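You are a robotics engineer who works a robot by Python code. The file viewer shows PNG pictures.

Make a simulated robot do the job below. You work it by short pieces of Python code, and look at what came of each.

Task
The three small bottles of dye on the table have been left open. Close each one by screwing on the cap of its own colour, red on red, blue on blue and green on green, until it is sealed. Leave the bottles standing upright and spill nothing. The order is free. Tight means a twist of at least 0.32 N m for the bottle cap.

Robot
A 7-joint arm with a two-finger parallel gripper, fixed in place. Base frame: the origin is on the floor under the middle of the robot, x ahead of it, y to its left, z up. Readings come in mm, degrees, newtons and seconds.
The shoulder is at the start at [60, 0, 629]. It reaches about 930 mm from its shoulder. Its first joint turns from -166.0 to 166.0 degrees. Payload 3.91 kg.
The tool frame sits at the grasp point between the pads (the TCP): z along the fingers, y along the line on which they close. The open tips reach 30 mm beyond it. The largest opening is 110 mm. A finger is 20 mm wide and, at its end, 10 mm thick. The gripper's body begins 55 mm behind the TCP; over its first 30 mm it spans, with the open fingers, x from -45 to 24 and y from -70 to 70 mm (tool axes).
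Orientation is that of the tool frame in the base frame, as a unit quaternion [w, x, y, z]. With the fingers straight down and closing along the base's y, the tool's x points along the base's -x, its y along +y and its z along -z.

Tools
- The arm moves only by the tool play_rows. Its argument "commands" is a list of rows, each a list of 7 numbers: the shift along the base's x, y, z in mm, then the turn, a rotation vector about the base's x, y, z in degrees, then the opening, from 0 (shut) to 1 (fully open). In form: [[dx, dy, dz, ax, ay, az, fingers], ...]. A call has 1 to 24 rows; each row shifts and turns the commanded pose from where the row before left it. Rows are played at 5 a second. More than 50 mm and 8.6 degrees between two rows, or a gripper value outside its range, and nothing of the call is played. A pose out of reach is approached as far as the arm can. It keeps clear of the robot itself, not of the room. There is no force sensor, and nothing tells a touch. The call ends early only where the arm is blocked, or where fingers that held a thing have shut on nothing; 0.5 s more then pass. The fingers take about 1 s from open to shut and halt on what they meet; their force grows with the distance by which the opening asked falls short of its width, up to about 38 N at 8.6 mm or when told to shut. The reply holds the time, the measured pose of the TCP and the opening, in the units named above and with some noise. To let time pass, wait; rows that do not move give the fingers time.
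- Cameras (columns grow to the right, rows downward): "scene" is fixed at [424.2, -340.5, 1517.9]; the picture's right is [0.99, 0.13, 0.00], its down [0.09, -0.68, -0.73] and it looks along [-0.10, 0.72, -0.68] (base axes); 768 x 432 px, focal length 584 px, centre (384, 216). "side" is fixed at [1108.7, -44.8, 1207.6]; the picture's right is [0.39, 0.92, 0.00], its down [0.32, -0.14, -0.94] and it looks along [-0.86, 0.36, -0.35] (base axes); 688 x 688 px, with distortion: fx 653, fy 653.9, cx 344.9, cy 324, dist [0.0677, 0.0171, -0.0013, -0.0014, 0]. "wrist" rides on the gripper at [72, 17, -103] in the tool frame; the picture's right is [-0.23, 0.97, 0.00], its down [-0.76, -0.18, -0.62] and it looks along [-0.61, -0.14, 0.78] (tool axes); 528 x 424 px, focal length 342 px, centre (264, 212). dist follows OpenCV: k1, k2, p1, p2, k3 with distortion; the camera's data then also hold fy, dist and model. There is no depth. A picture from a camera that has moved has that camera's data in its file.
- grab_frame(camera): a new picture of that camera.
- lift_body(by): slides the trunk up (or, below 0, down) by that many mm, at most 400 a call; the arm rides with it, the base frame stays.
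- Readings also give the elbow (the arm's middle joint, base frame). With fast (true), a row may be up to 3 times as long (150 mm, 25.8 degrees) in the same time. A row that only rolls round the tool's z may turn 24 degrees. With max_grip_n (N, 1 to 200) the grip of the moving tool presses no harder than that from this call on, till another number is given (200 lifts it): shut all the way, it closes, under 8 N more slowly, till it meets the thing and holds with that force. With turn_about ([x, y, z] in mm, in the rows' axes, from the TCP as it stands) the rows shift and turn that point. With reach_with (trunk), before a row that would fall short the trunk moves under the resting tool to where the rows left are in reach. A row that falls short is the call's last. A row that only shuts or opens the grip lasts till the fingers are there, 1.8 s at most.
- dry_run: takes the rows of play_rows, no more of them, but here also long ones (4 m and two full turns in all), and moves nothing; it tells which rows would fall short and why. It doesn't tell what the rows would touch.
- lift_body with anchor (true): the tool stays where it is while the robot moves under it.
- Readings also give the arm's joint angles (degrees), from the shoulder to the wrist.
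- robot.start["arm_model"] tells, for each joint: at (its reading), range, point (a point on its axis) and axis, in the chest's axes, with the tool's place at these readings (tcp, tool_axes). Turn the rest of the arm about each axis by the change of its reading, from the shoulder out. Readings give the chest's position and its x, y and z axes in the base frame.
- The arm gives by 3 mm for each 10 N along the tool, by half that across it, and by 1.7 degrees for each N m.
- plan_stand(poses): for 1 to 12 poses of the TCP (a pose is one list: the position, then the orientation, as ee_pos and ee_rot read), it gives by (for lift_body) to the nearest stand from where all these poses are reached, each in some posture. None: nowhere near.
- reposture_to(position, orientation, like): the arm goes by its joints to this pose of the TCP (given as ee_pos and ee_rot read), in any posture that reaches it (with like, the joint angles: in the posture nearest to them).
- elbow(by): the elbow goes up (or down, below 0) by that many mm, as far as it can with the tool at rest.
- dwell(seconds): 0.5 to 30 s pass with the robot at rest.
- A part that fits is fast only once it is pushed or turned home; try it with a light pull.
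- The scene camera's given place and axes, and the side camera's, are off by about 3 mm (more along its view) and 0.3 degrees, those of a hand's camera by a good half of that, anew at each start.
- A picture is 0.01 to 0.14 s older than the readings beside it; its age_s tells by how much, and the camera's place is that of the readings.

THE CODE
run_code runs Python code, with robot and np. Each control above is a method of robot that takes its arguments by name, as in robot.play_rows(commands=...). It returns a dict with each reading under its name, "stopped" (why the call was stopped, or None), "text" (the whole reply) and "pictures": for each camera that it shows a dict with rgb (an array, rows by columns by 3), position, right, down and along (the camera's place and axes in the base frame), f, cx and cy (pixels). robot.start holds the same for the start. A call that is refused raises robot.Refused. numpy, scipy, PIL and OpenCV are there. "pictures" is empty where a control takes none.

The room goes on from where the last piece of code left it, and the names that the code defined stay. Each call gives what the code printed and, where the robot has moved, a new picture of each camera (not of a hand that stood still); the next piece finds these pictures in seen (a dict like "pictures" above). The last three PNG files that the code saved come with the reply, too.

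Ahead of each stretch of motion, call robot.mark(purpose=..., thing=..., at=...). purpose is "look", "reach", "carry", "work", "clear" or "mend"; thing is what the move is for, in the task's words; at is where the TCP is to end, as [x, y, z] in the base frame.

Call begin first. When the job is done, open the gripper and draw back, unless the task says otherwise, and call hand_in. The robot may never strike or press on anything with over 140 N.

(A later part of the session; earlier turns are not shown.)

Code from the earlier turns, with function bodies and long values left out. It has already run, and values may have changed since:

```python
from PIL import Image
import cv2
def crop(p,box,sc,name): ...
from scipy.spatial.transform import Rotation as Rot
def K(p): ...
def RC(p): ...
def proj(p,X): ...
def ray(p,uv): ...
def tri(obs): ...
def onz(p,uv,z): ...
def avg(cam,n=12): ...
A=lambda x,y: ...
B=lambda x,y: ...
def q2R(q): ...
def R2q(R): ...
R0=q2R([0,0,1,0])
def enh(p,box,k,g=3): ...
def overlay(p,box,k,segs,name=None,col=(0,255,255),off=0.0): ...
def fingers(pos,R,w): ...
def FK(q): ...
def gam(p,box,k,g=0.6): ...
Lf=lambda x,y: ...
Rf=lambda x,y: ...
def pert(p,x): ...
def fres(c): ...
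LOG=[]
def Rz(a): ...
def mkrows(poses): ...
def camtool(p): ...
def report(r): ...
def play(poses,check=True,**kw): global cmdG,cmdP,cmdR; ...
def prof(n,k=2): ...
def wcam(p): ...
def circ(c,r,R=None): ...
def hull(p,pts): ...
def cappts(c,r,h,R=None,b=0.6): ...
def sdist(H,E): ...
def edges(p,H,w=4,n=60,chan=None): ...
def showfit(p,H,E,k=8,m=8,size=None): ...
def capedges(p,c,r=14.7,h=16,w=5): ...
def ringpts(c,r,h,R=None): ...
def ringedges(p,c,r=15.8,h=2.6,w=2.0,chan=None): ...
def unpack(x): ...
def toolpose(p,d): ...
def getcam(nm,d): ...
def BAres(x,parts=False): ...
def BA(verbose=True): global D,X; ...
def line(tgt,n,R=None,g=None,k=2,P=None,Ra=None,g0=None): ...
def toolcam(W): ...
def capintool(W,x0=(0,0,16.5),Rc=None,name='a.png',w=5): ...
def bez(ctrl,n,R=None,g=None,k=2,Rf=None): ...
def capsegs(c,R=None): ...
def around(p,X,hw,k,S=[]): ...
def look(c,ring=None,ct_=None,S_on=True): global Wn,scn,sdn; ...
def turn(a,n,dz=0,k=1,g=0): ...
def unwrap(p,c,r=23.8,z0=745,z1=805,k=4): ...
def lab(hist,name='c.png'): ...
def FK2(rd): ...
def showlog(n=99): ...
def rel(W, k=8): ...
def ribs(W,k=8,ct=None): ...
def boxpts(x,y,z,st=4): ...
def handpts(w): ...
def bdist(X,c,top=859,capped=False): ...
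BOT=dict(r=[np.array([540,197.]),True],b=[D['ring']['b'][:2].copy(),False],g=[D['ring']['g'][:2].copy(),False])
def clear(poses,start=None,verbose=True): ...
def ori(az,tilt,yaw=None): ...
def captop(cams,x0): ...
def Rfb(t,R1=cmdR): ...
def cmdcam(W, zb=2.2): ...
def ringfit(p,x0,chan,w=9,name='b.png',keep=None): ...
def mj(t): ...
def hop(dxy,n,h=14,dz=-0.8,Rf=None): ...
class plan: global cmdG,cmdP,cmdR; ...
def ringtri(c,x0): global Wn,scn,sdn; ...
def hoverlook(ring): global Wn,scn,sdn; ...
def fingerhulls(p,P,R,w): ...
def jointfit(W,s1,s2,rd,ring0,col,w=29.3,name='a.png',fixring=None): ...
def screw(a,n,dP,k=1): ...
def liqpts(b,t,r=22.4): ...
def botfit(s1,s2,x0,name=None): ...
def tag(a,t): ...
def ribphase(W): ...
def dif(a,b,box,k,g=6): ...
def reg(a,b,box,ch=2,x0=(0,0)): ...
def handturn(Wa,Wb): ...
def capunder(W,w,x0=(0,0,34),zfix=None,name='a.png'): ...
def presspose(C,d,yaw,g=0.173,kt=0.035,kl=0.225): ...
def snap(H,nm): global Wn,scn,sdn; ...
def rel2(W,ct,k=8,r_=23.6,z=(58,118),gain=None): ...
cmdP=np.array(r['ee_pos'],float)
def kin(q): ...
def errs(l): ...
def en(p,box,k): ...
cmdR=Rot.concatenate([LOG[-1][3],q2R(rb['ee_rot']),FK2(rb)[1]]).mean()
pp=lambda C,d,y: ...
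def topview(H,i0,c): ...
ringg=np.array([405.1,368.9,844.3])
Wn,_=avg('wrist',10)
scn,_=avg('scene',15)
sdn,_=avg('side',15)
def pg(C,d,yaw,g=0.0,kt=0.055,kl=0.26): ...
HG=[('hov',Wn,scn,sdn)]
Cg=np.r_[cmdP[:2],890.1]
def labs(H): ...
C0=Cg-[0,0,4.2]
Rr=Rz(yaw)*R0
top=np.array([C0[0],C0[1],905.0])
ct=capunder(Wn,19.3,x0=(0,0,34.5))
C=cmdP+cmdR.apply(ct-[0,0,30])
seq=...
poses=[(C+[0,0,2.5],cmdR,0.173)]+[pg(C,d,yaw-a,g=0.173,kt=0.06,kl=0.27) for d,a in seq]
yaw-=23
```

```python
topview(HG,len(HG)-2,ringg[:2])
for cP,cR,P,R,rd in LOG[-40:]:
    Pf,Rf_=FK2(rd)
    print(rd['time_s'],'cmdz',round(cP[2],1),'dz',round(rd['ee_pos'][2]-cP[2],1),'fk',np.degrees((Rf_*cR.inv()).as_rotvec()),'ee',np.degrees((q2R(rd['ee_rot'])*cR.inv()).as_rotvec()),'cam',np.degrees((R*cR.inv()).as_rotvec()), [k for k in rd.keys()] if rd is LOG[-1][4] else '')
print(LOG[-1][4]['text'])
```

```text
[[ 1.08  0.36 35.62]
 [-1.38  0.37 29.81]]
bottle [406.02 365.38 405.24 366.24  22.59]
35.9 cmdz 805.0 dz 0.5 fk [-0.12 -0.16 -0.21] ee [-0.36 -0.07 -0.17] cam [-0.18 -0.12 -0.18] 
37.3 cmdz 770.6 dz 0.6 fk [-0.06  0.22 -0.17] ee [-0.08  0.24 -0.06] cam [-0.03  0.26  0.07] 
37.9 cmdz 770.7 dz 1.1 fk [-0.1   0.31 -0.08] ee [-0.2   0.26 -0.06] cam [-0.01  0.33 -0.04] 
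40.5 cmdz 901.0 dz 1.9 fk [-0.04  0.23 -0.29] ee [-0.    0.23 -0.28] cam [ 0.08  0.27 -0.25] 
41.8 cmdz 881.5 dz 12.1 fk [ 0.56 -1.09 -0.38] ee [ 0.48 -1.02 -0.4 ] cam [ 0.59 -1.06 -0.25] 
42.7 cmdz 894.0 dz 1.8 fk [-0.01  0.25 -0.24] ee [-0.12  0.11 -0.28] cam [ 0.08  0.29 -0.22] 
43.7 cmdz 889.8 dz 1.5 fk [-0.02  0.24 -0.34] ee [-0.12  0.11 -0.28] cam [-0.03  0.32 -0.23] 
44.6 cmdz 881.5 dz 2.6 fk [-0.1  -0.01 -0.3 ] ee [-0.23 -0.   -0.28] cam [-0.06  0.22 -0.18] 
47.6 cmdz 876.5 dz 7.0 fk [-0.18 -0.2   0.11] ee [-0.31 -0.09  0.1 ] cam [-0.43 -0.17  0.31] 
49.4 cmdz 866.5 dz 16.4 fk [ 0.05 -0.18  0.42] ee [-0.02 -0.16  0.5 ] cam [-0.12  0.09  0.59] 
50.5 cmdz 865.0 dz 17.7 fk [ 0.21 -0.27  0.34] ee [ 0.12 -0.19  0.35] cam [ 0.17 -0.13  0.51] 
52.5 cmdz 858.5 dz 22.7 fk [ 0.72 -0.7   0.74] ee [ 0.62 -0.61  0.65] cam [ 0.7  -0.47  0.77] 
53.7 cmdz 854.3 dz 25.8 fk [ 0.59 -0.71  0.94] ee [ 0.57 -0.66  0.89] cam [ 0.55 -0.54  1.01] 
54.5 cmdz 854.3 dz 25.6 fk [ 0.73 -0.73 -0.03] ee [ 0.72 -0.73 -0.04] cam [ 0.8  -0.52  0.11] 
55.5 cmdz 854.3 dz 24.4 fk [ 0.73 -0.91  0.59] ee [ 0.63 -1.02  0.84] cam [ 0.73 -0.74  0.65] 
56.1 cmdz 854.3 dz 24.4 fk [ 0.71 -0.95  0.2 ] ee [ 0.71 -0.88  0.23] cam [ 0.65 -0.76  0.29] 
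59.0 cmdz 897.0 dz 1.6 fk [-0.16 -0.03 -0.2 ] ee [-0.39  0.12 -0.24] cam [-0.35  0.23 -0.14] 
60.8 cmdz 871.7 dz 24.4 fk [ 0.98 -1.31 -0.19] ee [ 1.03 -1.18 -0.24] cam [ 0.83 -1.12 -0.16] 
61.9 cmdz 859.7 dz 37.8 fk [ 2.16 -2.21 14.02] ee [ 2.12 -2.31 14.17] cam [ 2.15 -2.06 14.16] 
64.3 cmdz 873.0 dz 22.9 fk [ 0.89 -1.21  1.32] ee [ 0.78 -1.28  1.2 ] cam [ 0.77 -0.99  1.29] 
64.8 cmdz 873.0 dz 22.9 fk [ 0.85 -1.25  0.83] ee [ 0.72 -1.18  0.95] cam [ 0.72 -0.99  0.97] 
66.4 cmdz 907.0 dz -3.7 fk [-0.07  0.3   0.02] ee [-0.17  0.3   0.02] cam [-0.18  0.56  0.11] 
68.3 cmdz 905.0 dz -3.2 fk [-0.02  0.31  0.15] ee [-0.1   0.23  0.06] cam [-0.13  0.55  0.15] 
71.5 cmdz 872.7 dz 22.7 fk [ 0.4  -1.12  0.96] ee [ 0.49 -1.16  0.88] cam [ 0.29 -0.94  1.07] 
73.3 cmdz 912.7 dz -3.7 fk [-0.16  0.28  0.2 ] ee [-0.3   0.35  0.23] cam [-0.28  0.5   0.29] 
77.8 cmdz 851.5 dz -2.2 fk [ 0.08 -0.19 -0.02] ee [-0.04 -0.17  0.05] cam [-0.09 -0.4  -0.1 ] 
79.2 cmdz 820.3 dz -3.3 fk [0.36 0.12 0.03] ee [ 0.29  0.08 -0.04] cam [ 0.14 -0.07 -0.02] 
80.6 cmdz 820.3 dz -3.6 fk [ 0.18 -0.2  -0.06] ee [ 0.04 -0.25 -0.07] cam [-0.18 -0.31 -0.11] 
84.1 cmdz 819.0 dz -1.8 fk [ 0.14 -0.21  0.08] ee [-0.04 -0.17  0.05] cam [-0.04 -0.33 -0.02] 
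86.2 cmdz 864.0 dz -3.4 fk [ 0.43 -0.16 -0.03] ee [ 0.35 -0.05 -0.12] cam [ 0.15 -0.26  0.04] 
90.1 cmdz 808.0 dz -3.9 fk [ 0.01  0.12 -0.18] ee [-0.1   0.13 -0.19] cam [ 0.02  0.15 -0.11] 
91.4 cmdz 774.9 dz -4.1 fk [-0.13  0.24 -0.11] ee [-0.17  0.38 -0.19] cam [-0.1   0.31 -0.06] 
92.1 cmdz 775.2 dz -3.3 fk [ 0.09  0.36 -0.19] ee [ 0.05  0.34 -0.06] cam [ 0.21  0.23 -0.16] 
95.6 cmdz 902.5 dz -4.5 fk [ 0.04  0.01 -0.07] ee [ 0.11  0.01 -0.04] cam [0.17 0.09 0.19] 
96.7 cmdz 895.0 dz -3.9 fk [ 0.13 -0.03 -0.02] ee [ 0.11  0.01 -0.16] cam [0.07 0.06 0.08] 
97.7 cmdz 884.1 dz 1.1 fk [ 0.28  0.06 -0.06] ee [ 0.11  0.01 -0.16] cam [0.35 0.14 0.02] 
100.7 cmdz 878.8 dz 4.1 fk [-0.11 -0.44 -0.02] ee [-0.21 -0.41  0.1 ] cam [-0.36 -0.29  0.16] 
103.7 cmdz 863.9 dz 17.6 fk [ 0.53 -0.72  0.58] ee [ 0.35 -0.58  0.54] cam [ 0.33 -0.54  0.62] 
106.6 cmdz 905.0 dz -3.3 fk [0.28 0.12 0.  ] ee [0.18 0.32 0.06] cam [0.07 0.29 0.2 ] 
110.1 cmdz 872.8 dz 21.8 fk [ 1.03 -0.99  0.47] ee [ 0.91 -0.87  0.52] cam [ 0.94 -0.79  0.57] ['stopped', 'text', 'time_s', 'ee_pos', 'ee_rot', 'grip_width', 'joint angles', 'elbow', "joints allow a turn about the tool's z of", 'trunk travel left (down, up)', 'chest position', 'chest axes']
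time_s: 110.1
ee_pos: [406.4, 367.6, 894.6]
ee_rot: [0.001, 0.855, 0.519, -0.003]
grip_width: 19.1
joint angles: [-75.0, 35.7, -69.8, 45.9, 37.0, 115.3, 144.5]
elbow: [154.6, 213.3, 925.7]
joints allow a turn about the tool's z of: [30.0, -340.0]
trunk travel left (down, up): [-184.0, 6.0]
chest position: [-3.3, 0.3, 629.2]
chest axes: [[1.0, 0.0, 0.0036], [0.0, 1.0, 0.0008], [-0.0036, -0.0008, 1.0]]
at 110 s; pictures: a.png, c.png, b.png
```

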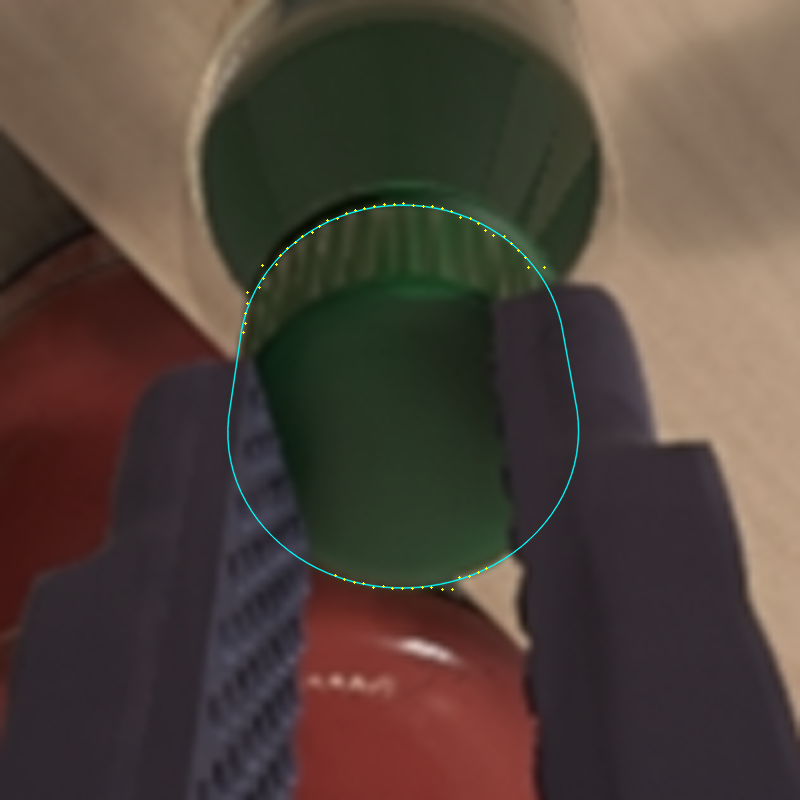

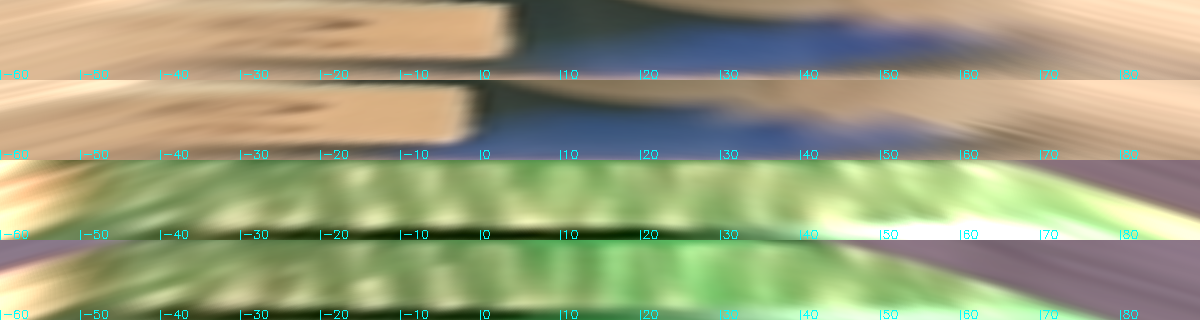

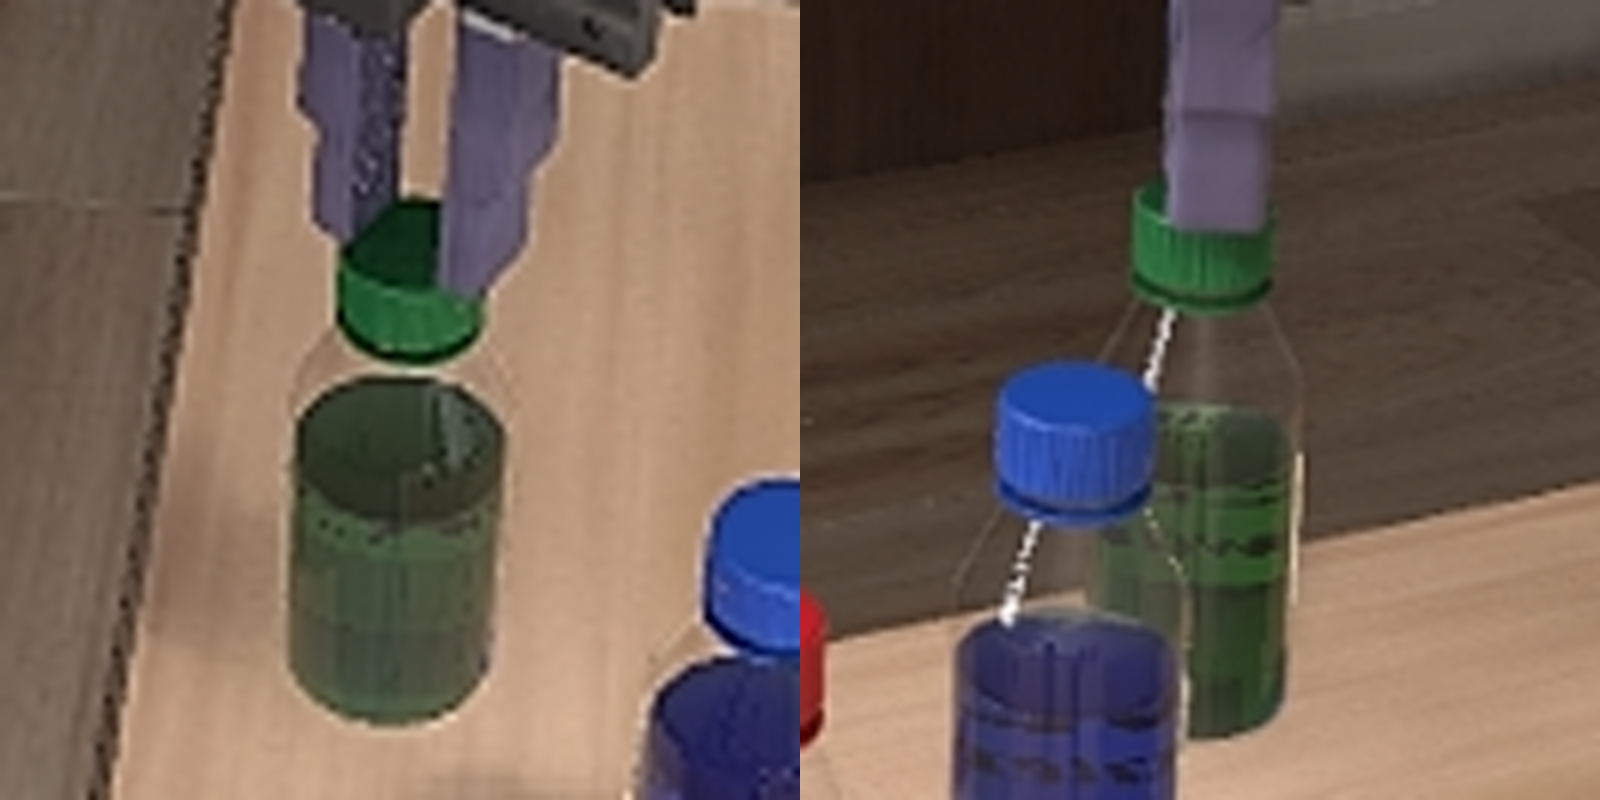

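```python
for cP,cR,P,R,rd in LOG[-40:]:
    if rd['time_s'] in (42.7,43.7,49.4,50.5,52.5,53.7,54.5,55.5,56.1,59.0,60.8,64.3,64.8,66.4,68.3,71.5,73.3,95.6,96.7,100.7,103.7,106.6,110.1):
        Pf,Rf_=FK2(rd)
        z=np.array(rd['chest axes'][2])
        print(rd['time_s'],cP,'chest',rd['chest position'],z[:2]*1e3,'ee',np.array(rd['ee_pos'])-cP,'cam',P+R.apply(D['dl'])-cP,'fk',Pf-cP,rd['joint angles'])
```

```text
42.7 [482.  292.4 894. ] chest [1.3, 0.9, 627.5] [2.  2.7] ee [-0.9 -1.4  1.8] cam [-1.55  0.53  2.28] fk [-1.12 -3.3   0.41] [-34.2, 25.8, 0.7, 44.5, -0.2, 109.8, -147.0]
43.7 [481.52 291.02 889.8 ] chest [1.3, 0.9, 627.7] [2.  2.7] ee [-0.32 -2.02  1.5 ] cam [-3.02 -0.67  3.1 ] fk [-0.79 -4.14  0.96] [-34.0, 25.0, 0.7, 46.5, -0.2, 108.6, -147.1]
49.4 [485.37 293.7  866.5 ] chest [-0.9, 0.4, 628.5] [-1.8  1.2] ee [-5.77 -1.3  16.4 ] cam [-5.99 -3.51 16.38] fk [-5.52 -5.34 16.04] [-59.2, 29.9, -50.8, 49.4, 24.1, 108.9, 123.3]
50.5 [485.78 293.99 865.  ] chest [-1.0, 0.3, 628.5] [-2.   1.1] ee [-5.78 -1.49 17.7 ] cam [-7.11 -3.22 16.9 ] fk [-6.11 -5.33 17.73] [-60.0, 30.3, -52.8, 49.5, 25.3, 109.0, 134.8]
52.5 [487.26 295.01 858.5 ] chest [-1.3, 0.4, 628.6] [-3.1  0.7] ee [-7.06 -3.01 22.7 ] cam [-8.61 -3.1  22.19] fk [-6.46 -4.48 23.6 ] [-62.2, 31.9, -59.0, 49.8, 29.3, 109.2, 152.5]
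53.7 [487.91 295.47 854.3 ] chest [-1.7, 0.3, 628.7] [-3.8  0.5] ee [-6.11 -3.47 25.8 ] cam [-7.79 -3.45 24.36] fk [-6.27 -4.24 25.41] [-62.7, 32.6, -60.6, 50.0, 30.3, 109.2, 161.7]
54.5 [487.91 295.47 854.3 ] chest [-1.8, -0.2, 629.4] [-4.   0.4] ee [-5.81 -3.87 25.6 ] cam [-6.77 -2.9  25.46] fk [-5.95 -5.57 26.33] [-62.6, 32.5, -60.5, 50.1, 30.3, 109.1, 161.2]
55.5 [487.91 295.47 854.3 ] chest [-1.4, -0.1, 629.4] [-3.4  0.6] ee [-6.61 -2.07 24.4 ] cam [-6.38 -3.17 24.09] fk [-5.53 -5.8  25.86] [-63.2, 32.6, -61.6, 50.5, 30.7, 108.9, 166.7]
56.1 [487.91 295.47 854.3 ] chest [-1.3, -0.1, 629.4] [-3.4  0.6] ee [-6.51 -2.17 24.4 ] cam [-8.18 -3.06 24.1 ] fk [-5.73 -5.58 26.09] [-63.3, 32.6, -61.7, 50.5, 30.7, 108.9, 167.1]
59.0 [483. 294. 897.] chest [1.7, 3.0, 628.7] [1.9 3. ] ee [-0.5 -0.9  1.6] cam [-1.17 -1.52  2.14] fk [-0.64 -1.08  2.49] [-56.2, 31.6, -50.3, 42.4, 26.0, 113.7, 123.9]
60.8 [487.96 296.59 871.7 ] chest [-2.3, 0.4, 629.1] [-2.7  0.6] ee [-5.16 -4.09 24.4 ] cam [-6.87 -4.36 23.25] fk [-6.19 -5.33 24.99] [-56.4, 31.5, -50.1, 43.8, 26.0, 111.9, 123.7]
64.3 [489.76 294.9  873.  ] chest [-2.0, 0.3, 628.8] [-3.8 -0.1] ee [-5.66 -3.4  22.9 ] cam [-5.95 -3.01 20.94] fk [-5.2  -3.19 23.36] [-55.4, 33.4, -51.8, 41.2, 28.2, 114.2, 140.7]
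64.8 [489.76 294.9  873.  ] chest [-1.9, 0.3, 628.7] [-3.6  0. ] ee [-5.56 -3.5  22.9 ] cam [-5.76 -2.81 22.8 ] fk [-4.32 -4.39 23.32] [-55.3, 33.4, -51.9, 41.2, 28.2, 114.2, 141.0]
66.4 [483.57 291.44 907.  ] chest [2.0, 1.6, 629.1] [1.9 3.1] ee [ 1.33  0.86 -3.7 ] cam [ 0.19  1.09 -2.82] fk [ 2.1  -0.64 -2.84] [-53.0, 32.1, -46.3, 39.2, 25.2, 115.3, 143.8]
68.3 [539.7 195.8 905. ] chest [2.2, 1.2, 629.2] [2.3 2.4] ee [ 1.1  0.1 -3.2] cam [ 0.32 -0.1  -4.41] fk [ 1.38 -1.48 -2.45] [-37.7, 31.5, -38.7, 38.4, 21.1, 114.7, 91.4]
71.5 [547.52 198.9  872.7 ] chest [-2.1, -0.2, 629.7] [-3.8  0.5] ee [-5.82 -1.1  22.7 ] cam [-6.96 -2.17 23.07] fk [-6.01 -4.06 24.16] [-38.4, 32.9, -41.2, 38.6, 22.8, 114.3, 108.8]
73.3 [532.82 199.04 912.7 ] chest [0.8, 0.8, 628.6] [2.3 2.5] ee [ 1.48 -0.54 -3.7 ] cam [-0.01 -0.65 -3.32] fk [ 0.39 -2.08 -4.03] [-36.7, 30.6, -34.5, 37.6, 18.5, 115.4, 112.1]
95.6 [405.3 367.  902.5] chest [0.5, 2.3, 629.4] [1.3 3.3] ee [ 1.1  0.6 -4.5] cam [ 0.09  1.68 -4.27] fk [ 0.03 -1.16 -2.81] [-59.6, 25.3, -25.4, 46.7, 11.3, 109.7, -145.7]
96.7 [405.2 366.9 895. ] chest [0.6, 2.3, 629.3] [1.4 3.3] ee [ 1.4  0.7 -3.9] cam [-0.04  1.54 -4.33] fk [ 0.24 -0.6  -1.95] [-60.1, 24.6, -25.3, 49.0, 10.9, 108.0, -145.7]
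100.7 [406.81 368.18 878.8 ] chest [-0.2, 1.1, 630.5] [0.1 2.1] ee [-0.21 -1.58  4.1 ] cam [ 1.19 -3.19  3.87] fk [ 0.22 -3.93  5.13] [-79.9, 35.1, -73.9, 52.2, 36.3, 111.7, 78.8]
103.7 [409.72 370.5  863.9 ] chest [-2.0, 0.6, 629.1] [-2.9 -0.1] ee [-3.12 -4.9  17.6 ] cam [-3.79 -5.42 17.84] fk [-3.5 -5.3 19.3] [-78.4, 35.8, -73.0, 50.7, 36.9, 112.9, 119.5]
106.6 [405.2 366.9 905. ] chest [0.6, 1.8, 629.4] [1.3 3.5] ee [ 1.2 -1.2 -3.3] cam [ 0.9  -1.3  -3.67] fk [ 0.66 -3.49 -1.84] [-74.9, 33.4, -66.9, 46.0, 34.4, 115.0, 123.1]
110.1 [411.4  372.62 872.78] chest [-3.3, 0.3, 629.2] [-3.6 -0.8] ee [-5.   -5.02 21.82] cam [-5.62 -6.36 23.01] fk [-5.79 -6.1  23.31] [-75.0, 35.7, -69.8, 45.9, 37.0, 115.3, 144.5]
at 110 s; pictures: none, as the robot has not moved
```

```python
sh=np.array([-0.6,-0.8,0])*1.7
seq=((0.5,1),(1,3),(1,6.5),(1,10.5),(1,14),(1,17),(1,18),(1,18),(1,18),(1,18))
poses=[pg(C+sh*s,27,yaw-a,g=0.173,kt=0.06,kl=0.27) for s,a in seq]
robot.mark(purpose='work',thing='green cap',at=[float(v) for v in poses[-1][0]])
r=play(poses); yaw-=18; C=C+sh
snap(HG,'top3')
showlog(3)
print(LOG[-1][4]['chest axes'][2])
topview(HG,len(HG)-3,ringg[:2])
```

```text
None t 112.2 pos [406.2, 367.0, 894.7] rot [0.004, 0.925, 0.381, -0.003] grip 19.3 q [-75.9, 36.4, -72.8, 46.3, 38.5, 115.9, 161.0] trunk [-184.0, 6.0]
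 cmd [410.37 371.24 872.78] meas-cmd [-4.17 -4.24 21.92] cam-cmd [-6.1  -5.62 22.86] rot err [ 0.71 -0.71  0.86]
106.6 fk [ 0.66 -3.49 -1.84] [0.28 0.12 0.  ] ee [ 1.2 -1.2 -3.3] [0.18 0.32 0.06] cam [ 0.9  -1.3  -3.67] [0.07 0.29 0.2 ]
110.1 fk [-5.79 -6.1  23.31] [ 1.03 -0.99  0.47] ee [-5.   -5.02 21.82] [ 0.91 -0.87  0.52] cam [-5.62 -6.36 23.01] [ 0.94 -0.79  0.57]
112.2 fk [-5.59 -6.49 23.75] [ 0.82 -1.02  0.85] ee [-4.17 -4.24 21.92] [ 0.63 -0.95  0.78] cam [-4.9  -5.43 22.58] [ 0.71 -0.71  0.86]
[-0.0034, -0.0007, 1.0]
[[ 1.08  0.36 35.62]
 [-1.38  0.37 29.81]
 [-1.34  0.44 29.8 ]]
bottle [405.62 364.29 404.54 364.03  22.69]
at 112 s; pictures: scene, wrist, side, a.png, c.png, b.png
```

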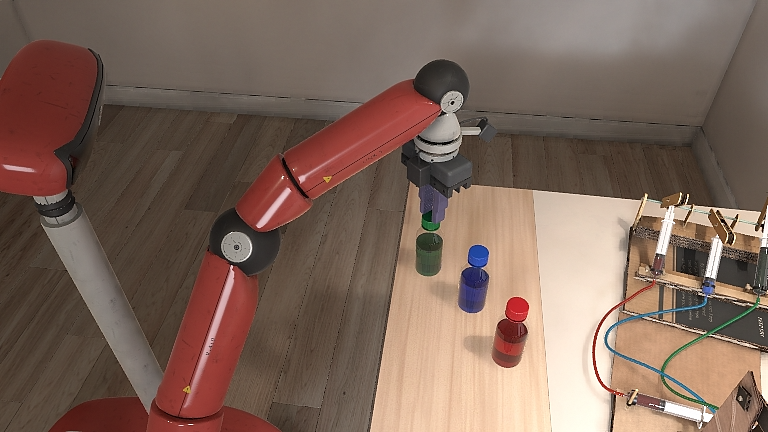

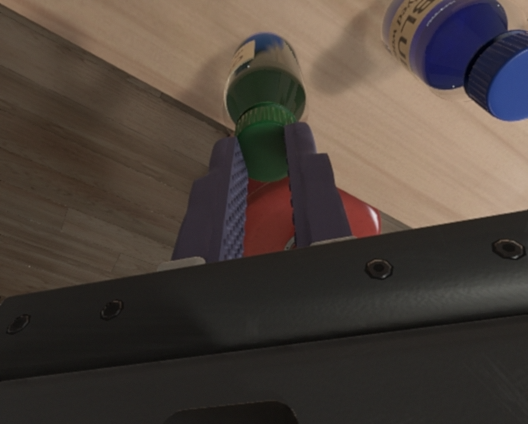

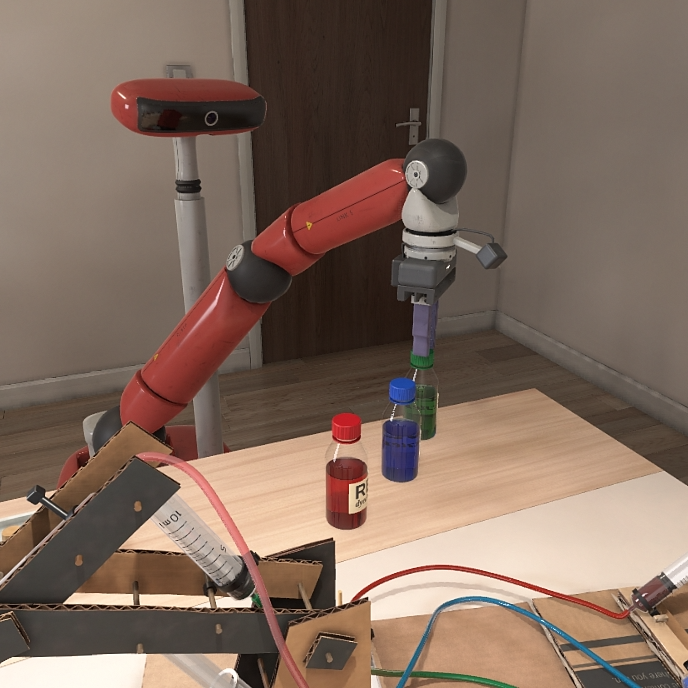

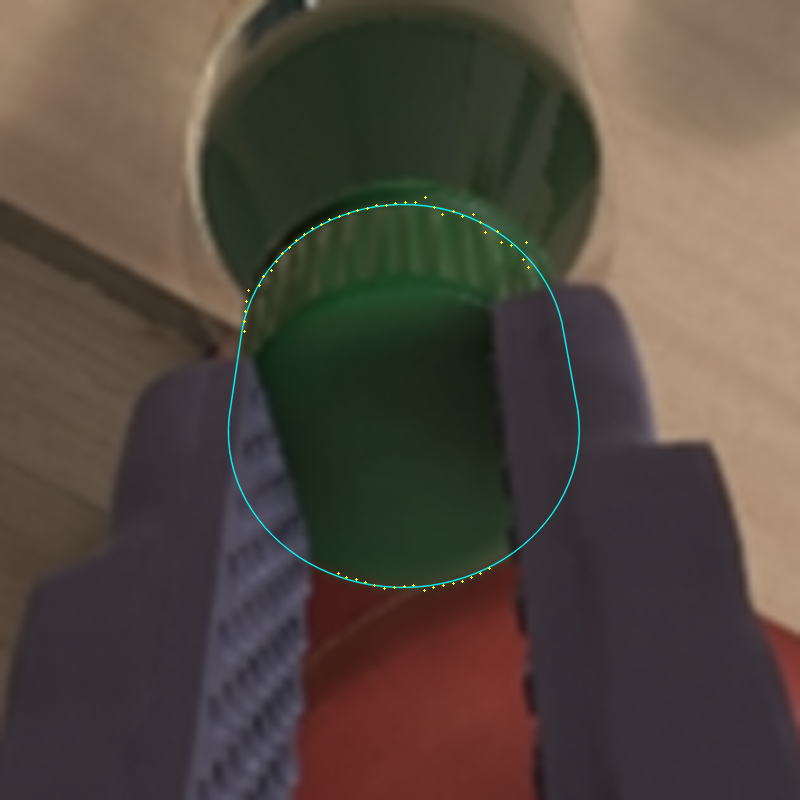

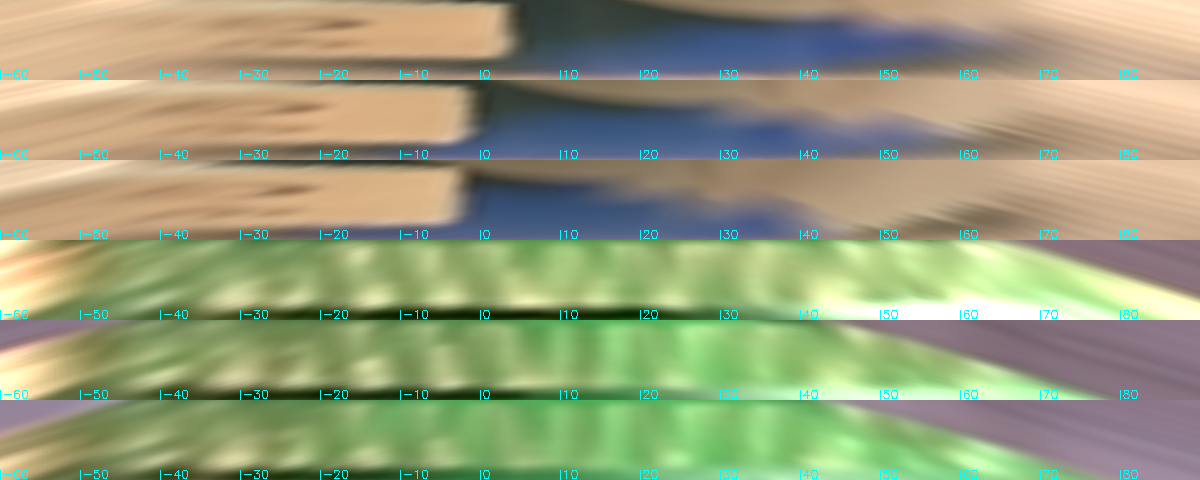

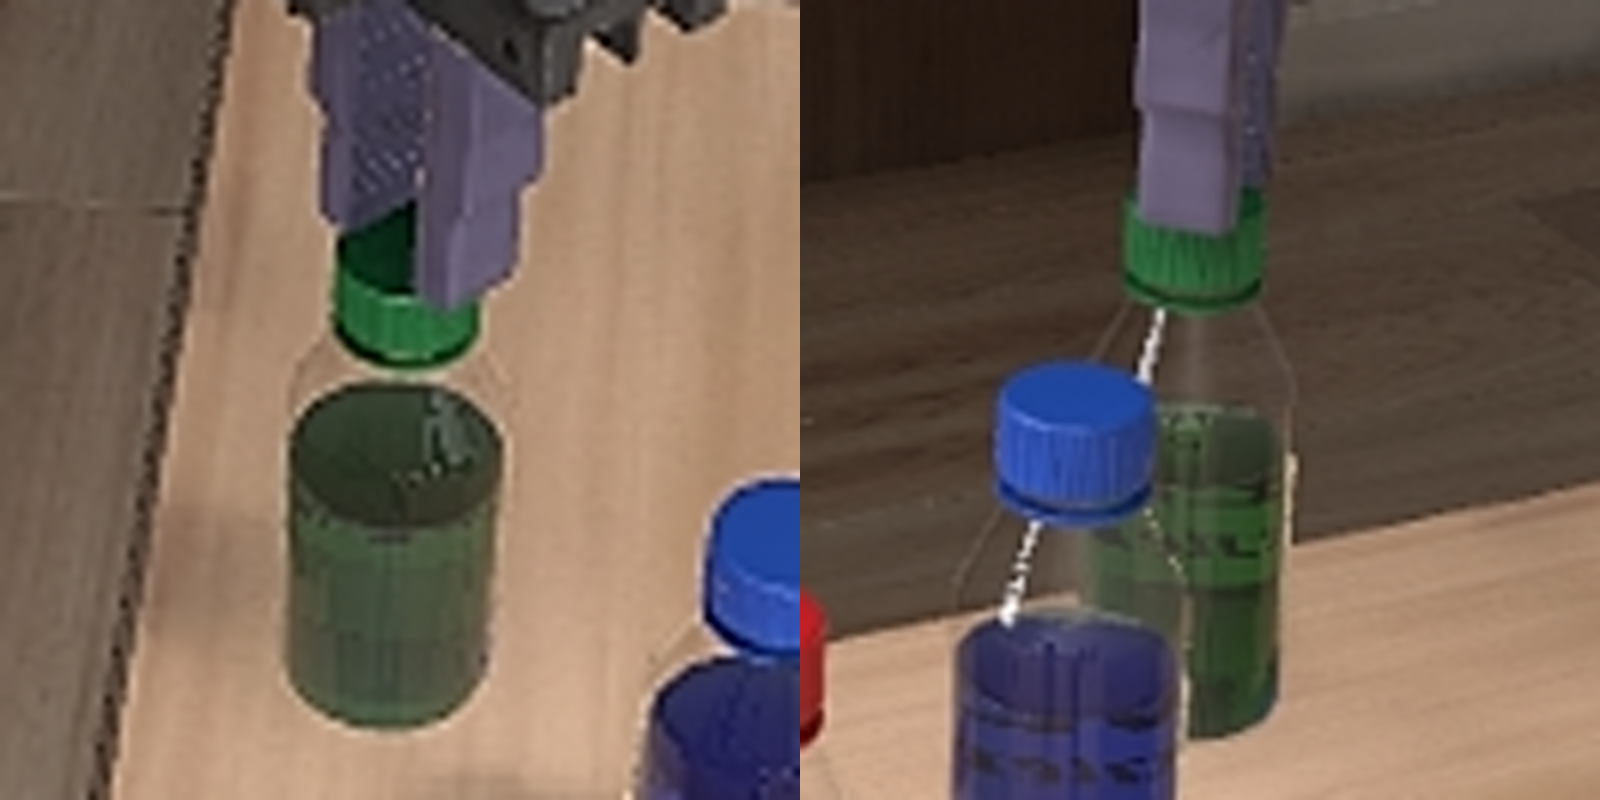

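```python
BOT['g'][1]=True
top=C+[0,0,7.0]
poses=[pg(C,d,yaw,g=0.173,kt=0.06,kl=0.27) for d in (23,15,7,0)]+[(C+[0,0,4.5],Rz(yaw)*R0,0.173),(top,Rz(yaw)*R0,0.173)]
robot.mark(purpose='clear',thing='green cap',at=[float(v) for v in top])
r=play(poses)
snap(HG,'top')
showlog(3)
topview(HG,len(HG)-4,ringg[:2])
```

```text
None t 114.4 pos [405.5, 367.3, 900.9] rot [0.001, 0.928, 0.374, -0.002] grip 19.3 q [-74.4, 33.0, -64.8, 45.6, 33.0, 115.0, 165.0] trunk [-184.0, 6.0]
 cmd [404.75 366.76 906.78] meas-cmd [ 0.75  0.54 -5.88] cam-cmd [-2.96  0.46 -4.78] rot err [-0.03  0.36  0.07]
110.1 fk [-5.79 -6.1  23.31] [ 1.03 -0.99  0.47] ee [-5.   -5.02 21.82] [ 0.91 -0.87  0.52] cam [-5.62 -6.36 23.01] [ 0.94 -0.79  0.57]
112.2 fk [-5.59 -6.49 23.75] [ 0.82 -1.02  0.85] ee [-4.17 -4.24 21.92] [ 0.63 -0.95  0.78] cam [-4.9  -5.43 22.58] [ 0.71 -0.71  0.86]
114.4 fk [-0.91 -1.29 -4.19] [-0.07  0.18 -0.03] ee [ 0.75  0.54 -5.88] [-0.19  0.17 -0.1 ] cam [-1.77  0.63 -5.07] [-0.03  0.36  0.07]
[[ 1.08  0.36 35.62]
 [-1.38  0.37 29.81]
 [-1.34  0.44 29.8 ]
 [-0.47  2.83 35.01]]
bottle [405.39 364.25 404.54 364.2   22.64]
at 114 s; pictures: scene, wrist, side, a.png, c.png, b.png
```

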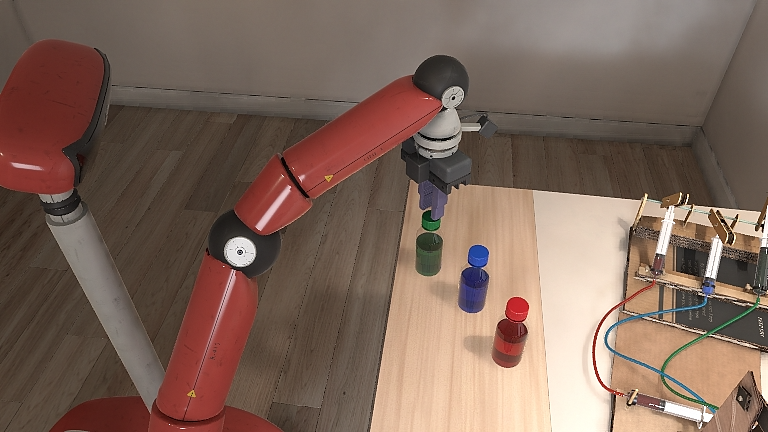

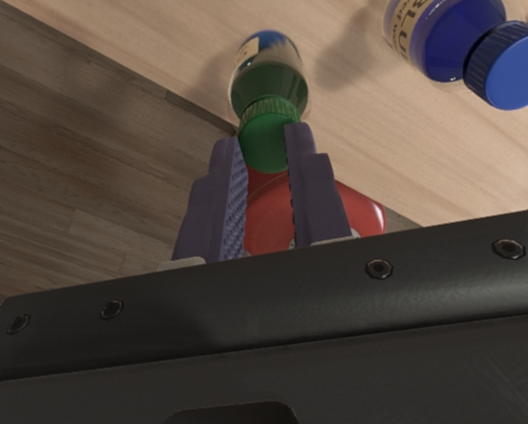

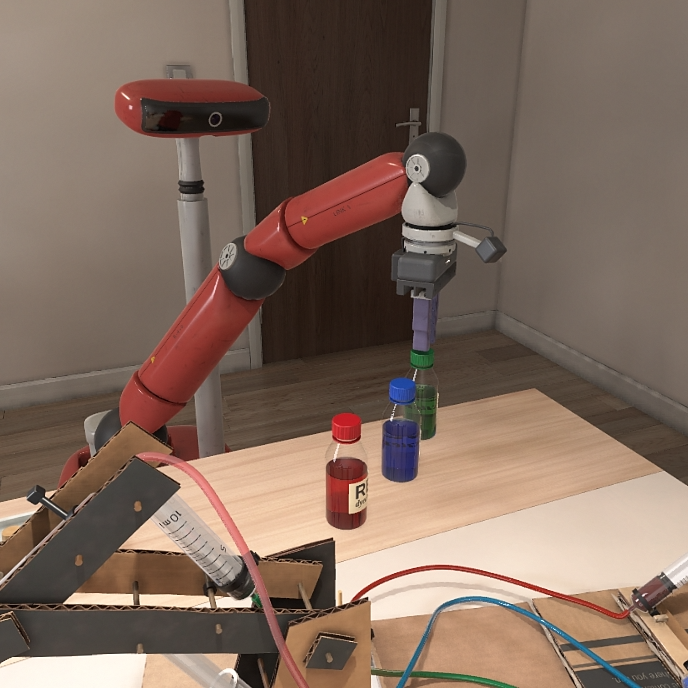

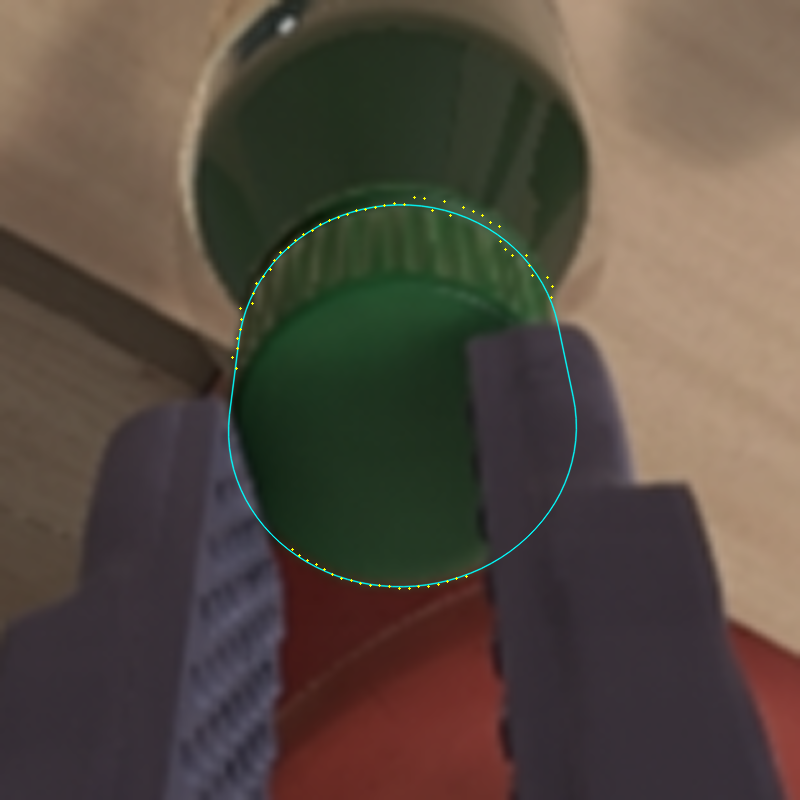

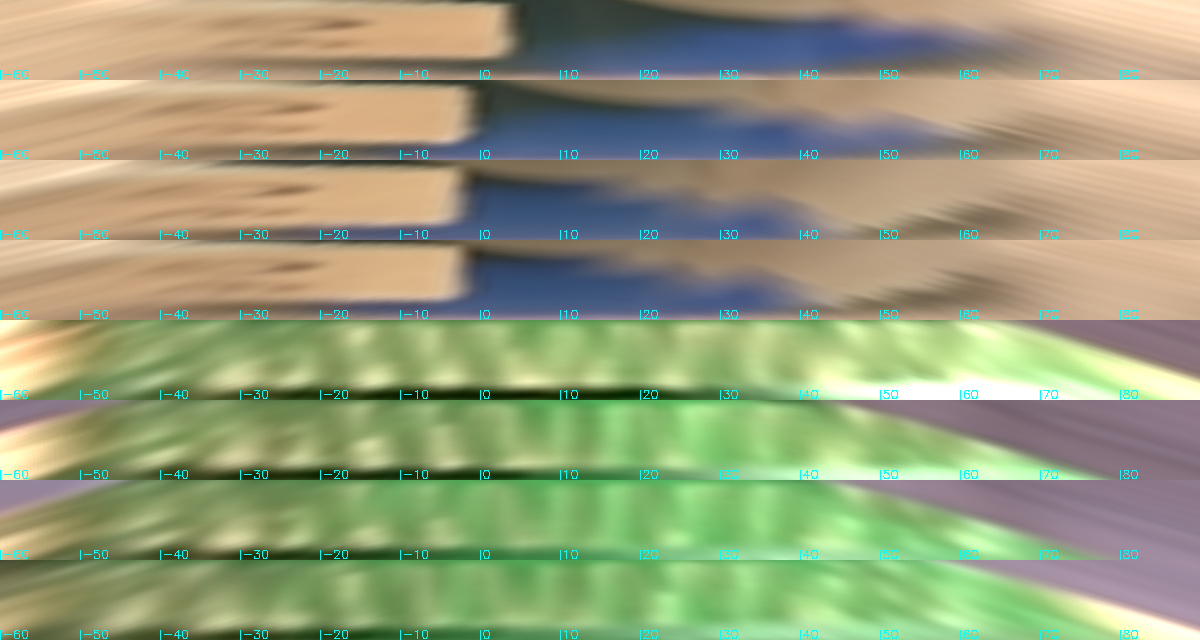

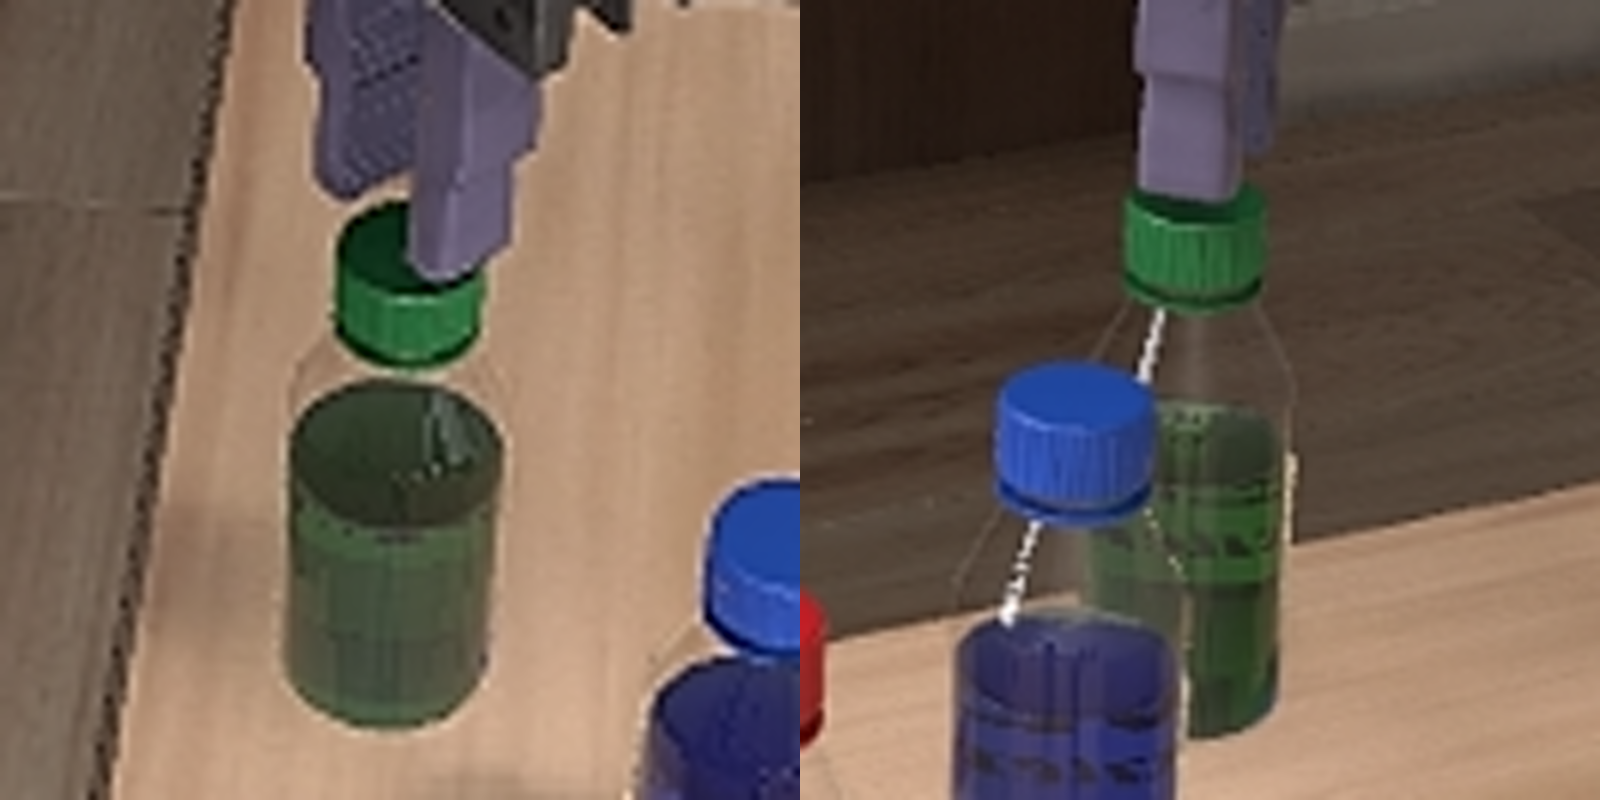

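```python
u=np.r_[cmdP[:2]-[60,0],0]; u/=np.linalg.norm(u); t=np.array([-u[1],u[0],0])
P0=cmdP.copy(); Rs=cmdR
n=9; poses=[]
for i in range(1,n+1):
    s=i/n; s=s*s*(3-2*s)
    poses.append((P0+np.array([0,0,85])*s-u*55*s**2, Rot.from_rotvec(-t*np.radians(27*s))*Rz(25*s)*Rs, min(1.0,0.173+0.827*max(0,(i-1)/6))))
print((poses[-1][1]).apply([0,0,1]), clear(poses))
d=robot.dry_run(commands=mkrows(poses))['text']; print(d)
if 'every row is in reach' in d:
    robot.mark(purpose='clear',thing='green bottle',at=[float(v) for v in poses[-1][0]])
    r=play(poses)
    HF=[]; snap(HF,'end')
    ims=[]
    for c in ((539,198),(482.6,294.5),(405,364.3)):
        print(botfit(scn,sdn,np.array(c,float)))
        c3=np.array([c[0],c[1],815]); ims.append(np.vstack([cv2.resize(around(pert(scn,D['sc']),c3,50,8),(520,520)),cv2.resize(around(pert(sdn,D['sd']),c3,70,6),(520,520))]))
    Image.fromarray(np.hstack(ims)).save('b.png')
    st=robot.start['pictures']
    Image.fromarray(np.vstack([st['scene']['rgb'],scn['rgb']])).save('a.png')
    Image.fromarray(np.hstack([st['side']['rgb'],sdn['rgb']])).save('c.png')
```

```text
[404.7 366.7 909.7] 0.17 r,b,g,table [161.1  68.2   6.4 132.9]
[404.1 366.1 917.5] 0.31 r,b,g,table [162.9  67.3  10.8 137.2]
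[402.2 364.1 928.8] 0.45 r,b,g,table [166.7  63.5  20.3 145.7]
[398.2 359.8 942.2] 0.59 r,b,g,table [163.2  63.2  33.8 156.8]
[391.9 353.1 956.3] 0.72 r,b,g,table [160.4  65.7  49.3 169.1]
[384.1 344.8 969.7] 0.86 r,b,g,table [159.7  73.5  65.7 180.9]
[376.  336.2 981.1] 1.0 r,b,g,table [159.9  84.5  82.1 191. ]
[369.6 329.4 988.9] 1.0 r,b,g,table [162.7  96.   95.5 198.5]
[367.1 326.7 991.8] 1.0 r,b,g,table [167.4 104.3 102.9 203.4]
[ 0.31  0.33 -0.89] [159.7   63.23   6.43 132.89]
every row is in reach
None t 117.1 pos [367.0, 325.6, 987.7] rot [-0.049, 0.803, 0.549, 0.227] grip 109.8 q [-110.7, 4.2, -70.4, 65.6, 6.5, 86.0, 153.6] trunk [-184.0, 6.0]
 cmd [367.08 326.68 991.78] meas-cmd [-0.08 -1.08 -4.08] cam-cmd [-1.58 -0.99 -5.44] rot err [-0.12  0.35 -0.06]
[539.84 197.1  539.13 197.74  22.68]
[483.64 293.52 482.76 294.02  22.61]
[405.4  364.23 404.54 364.22  22.63]
at 117 s; pictures: scene, wrist, side, b.png, a.png, c.png
```

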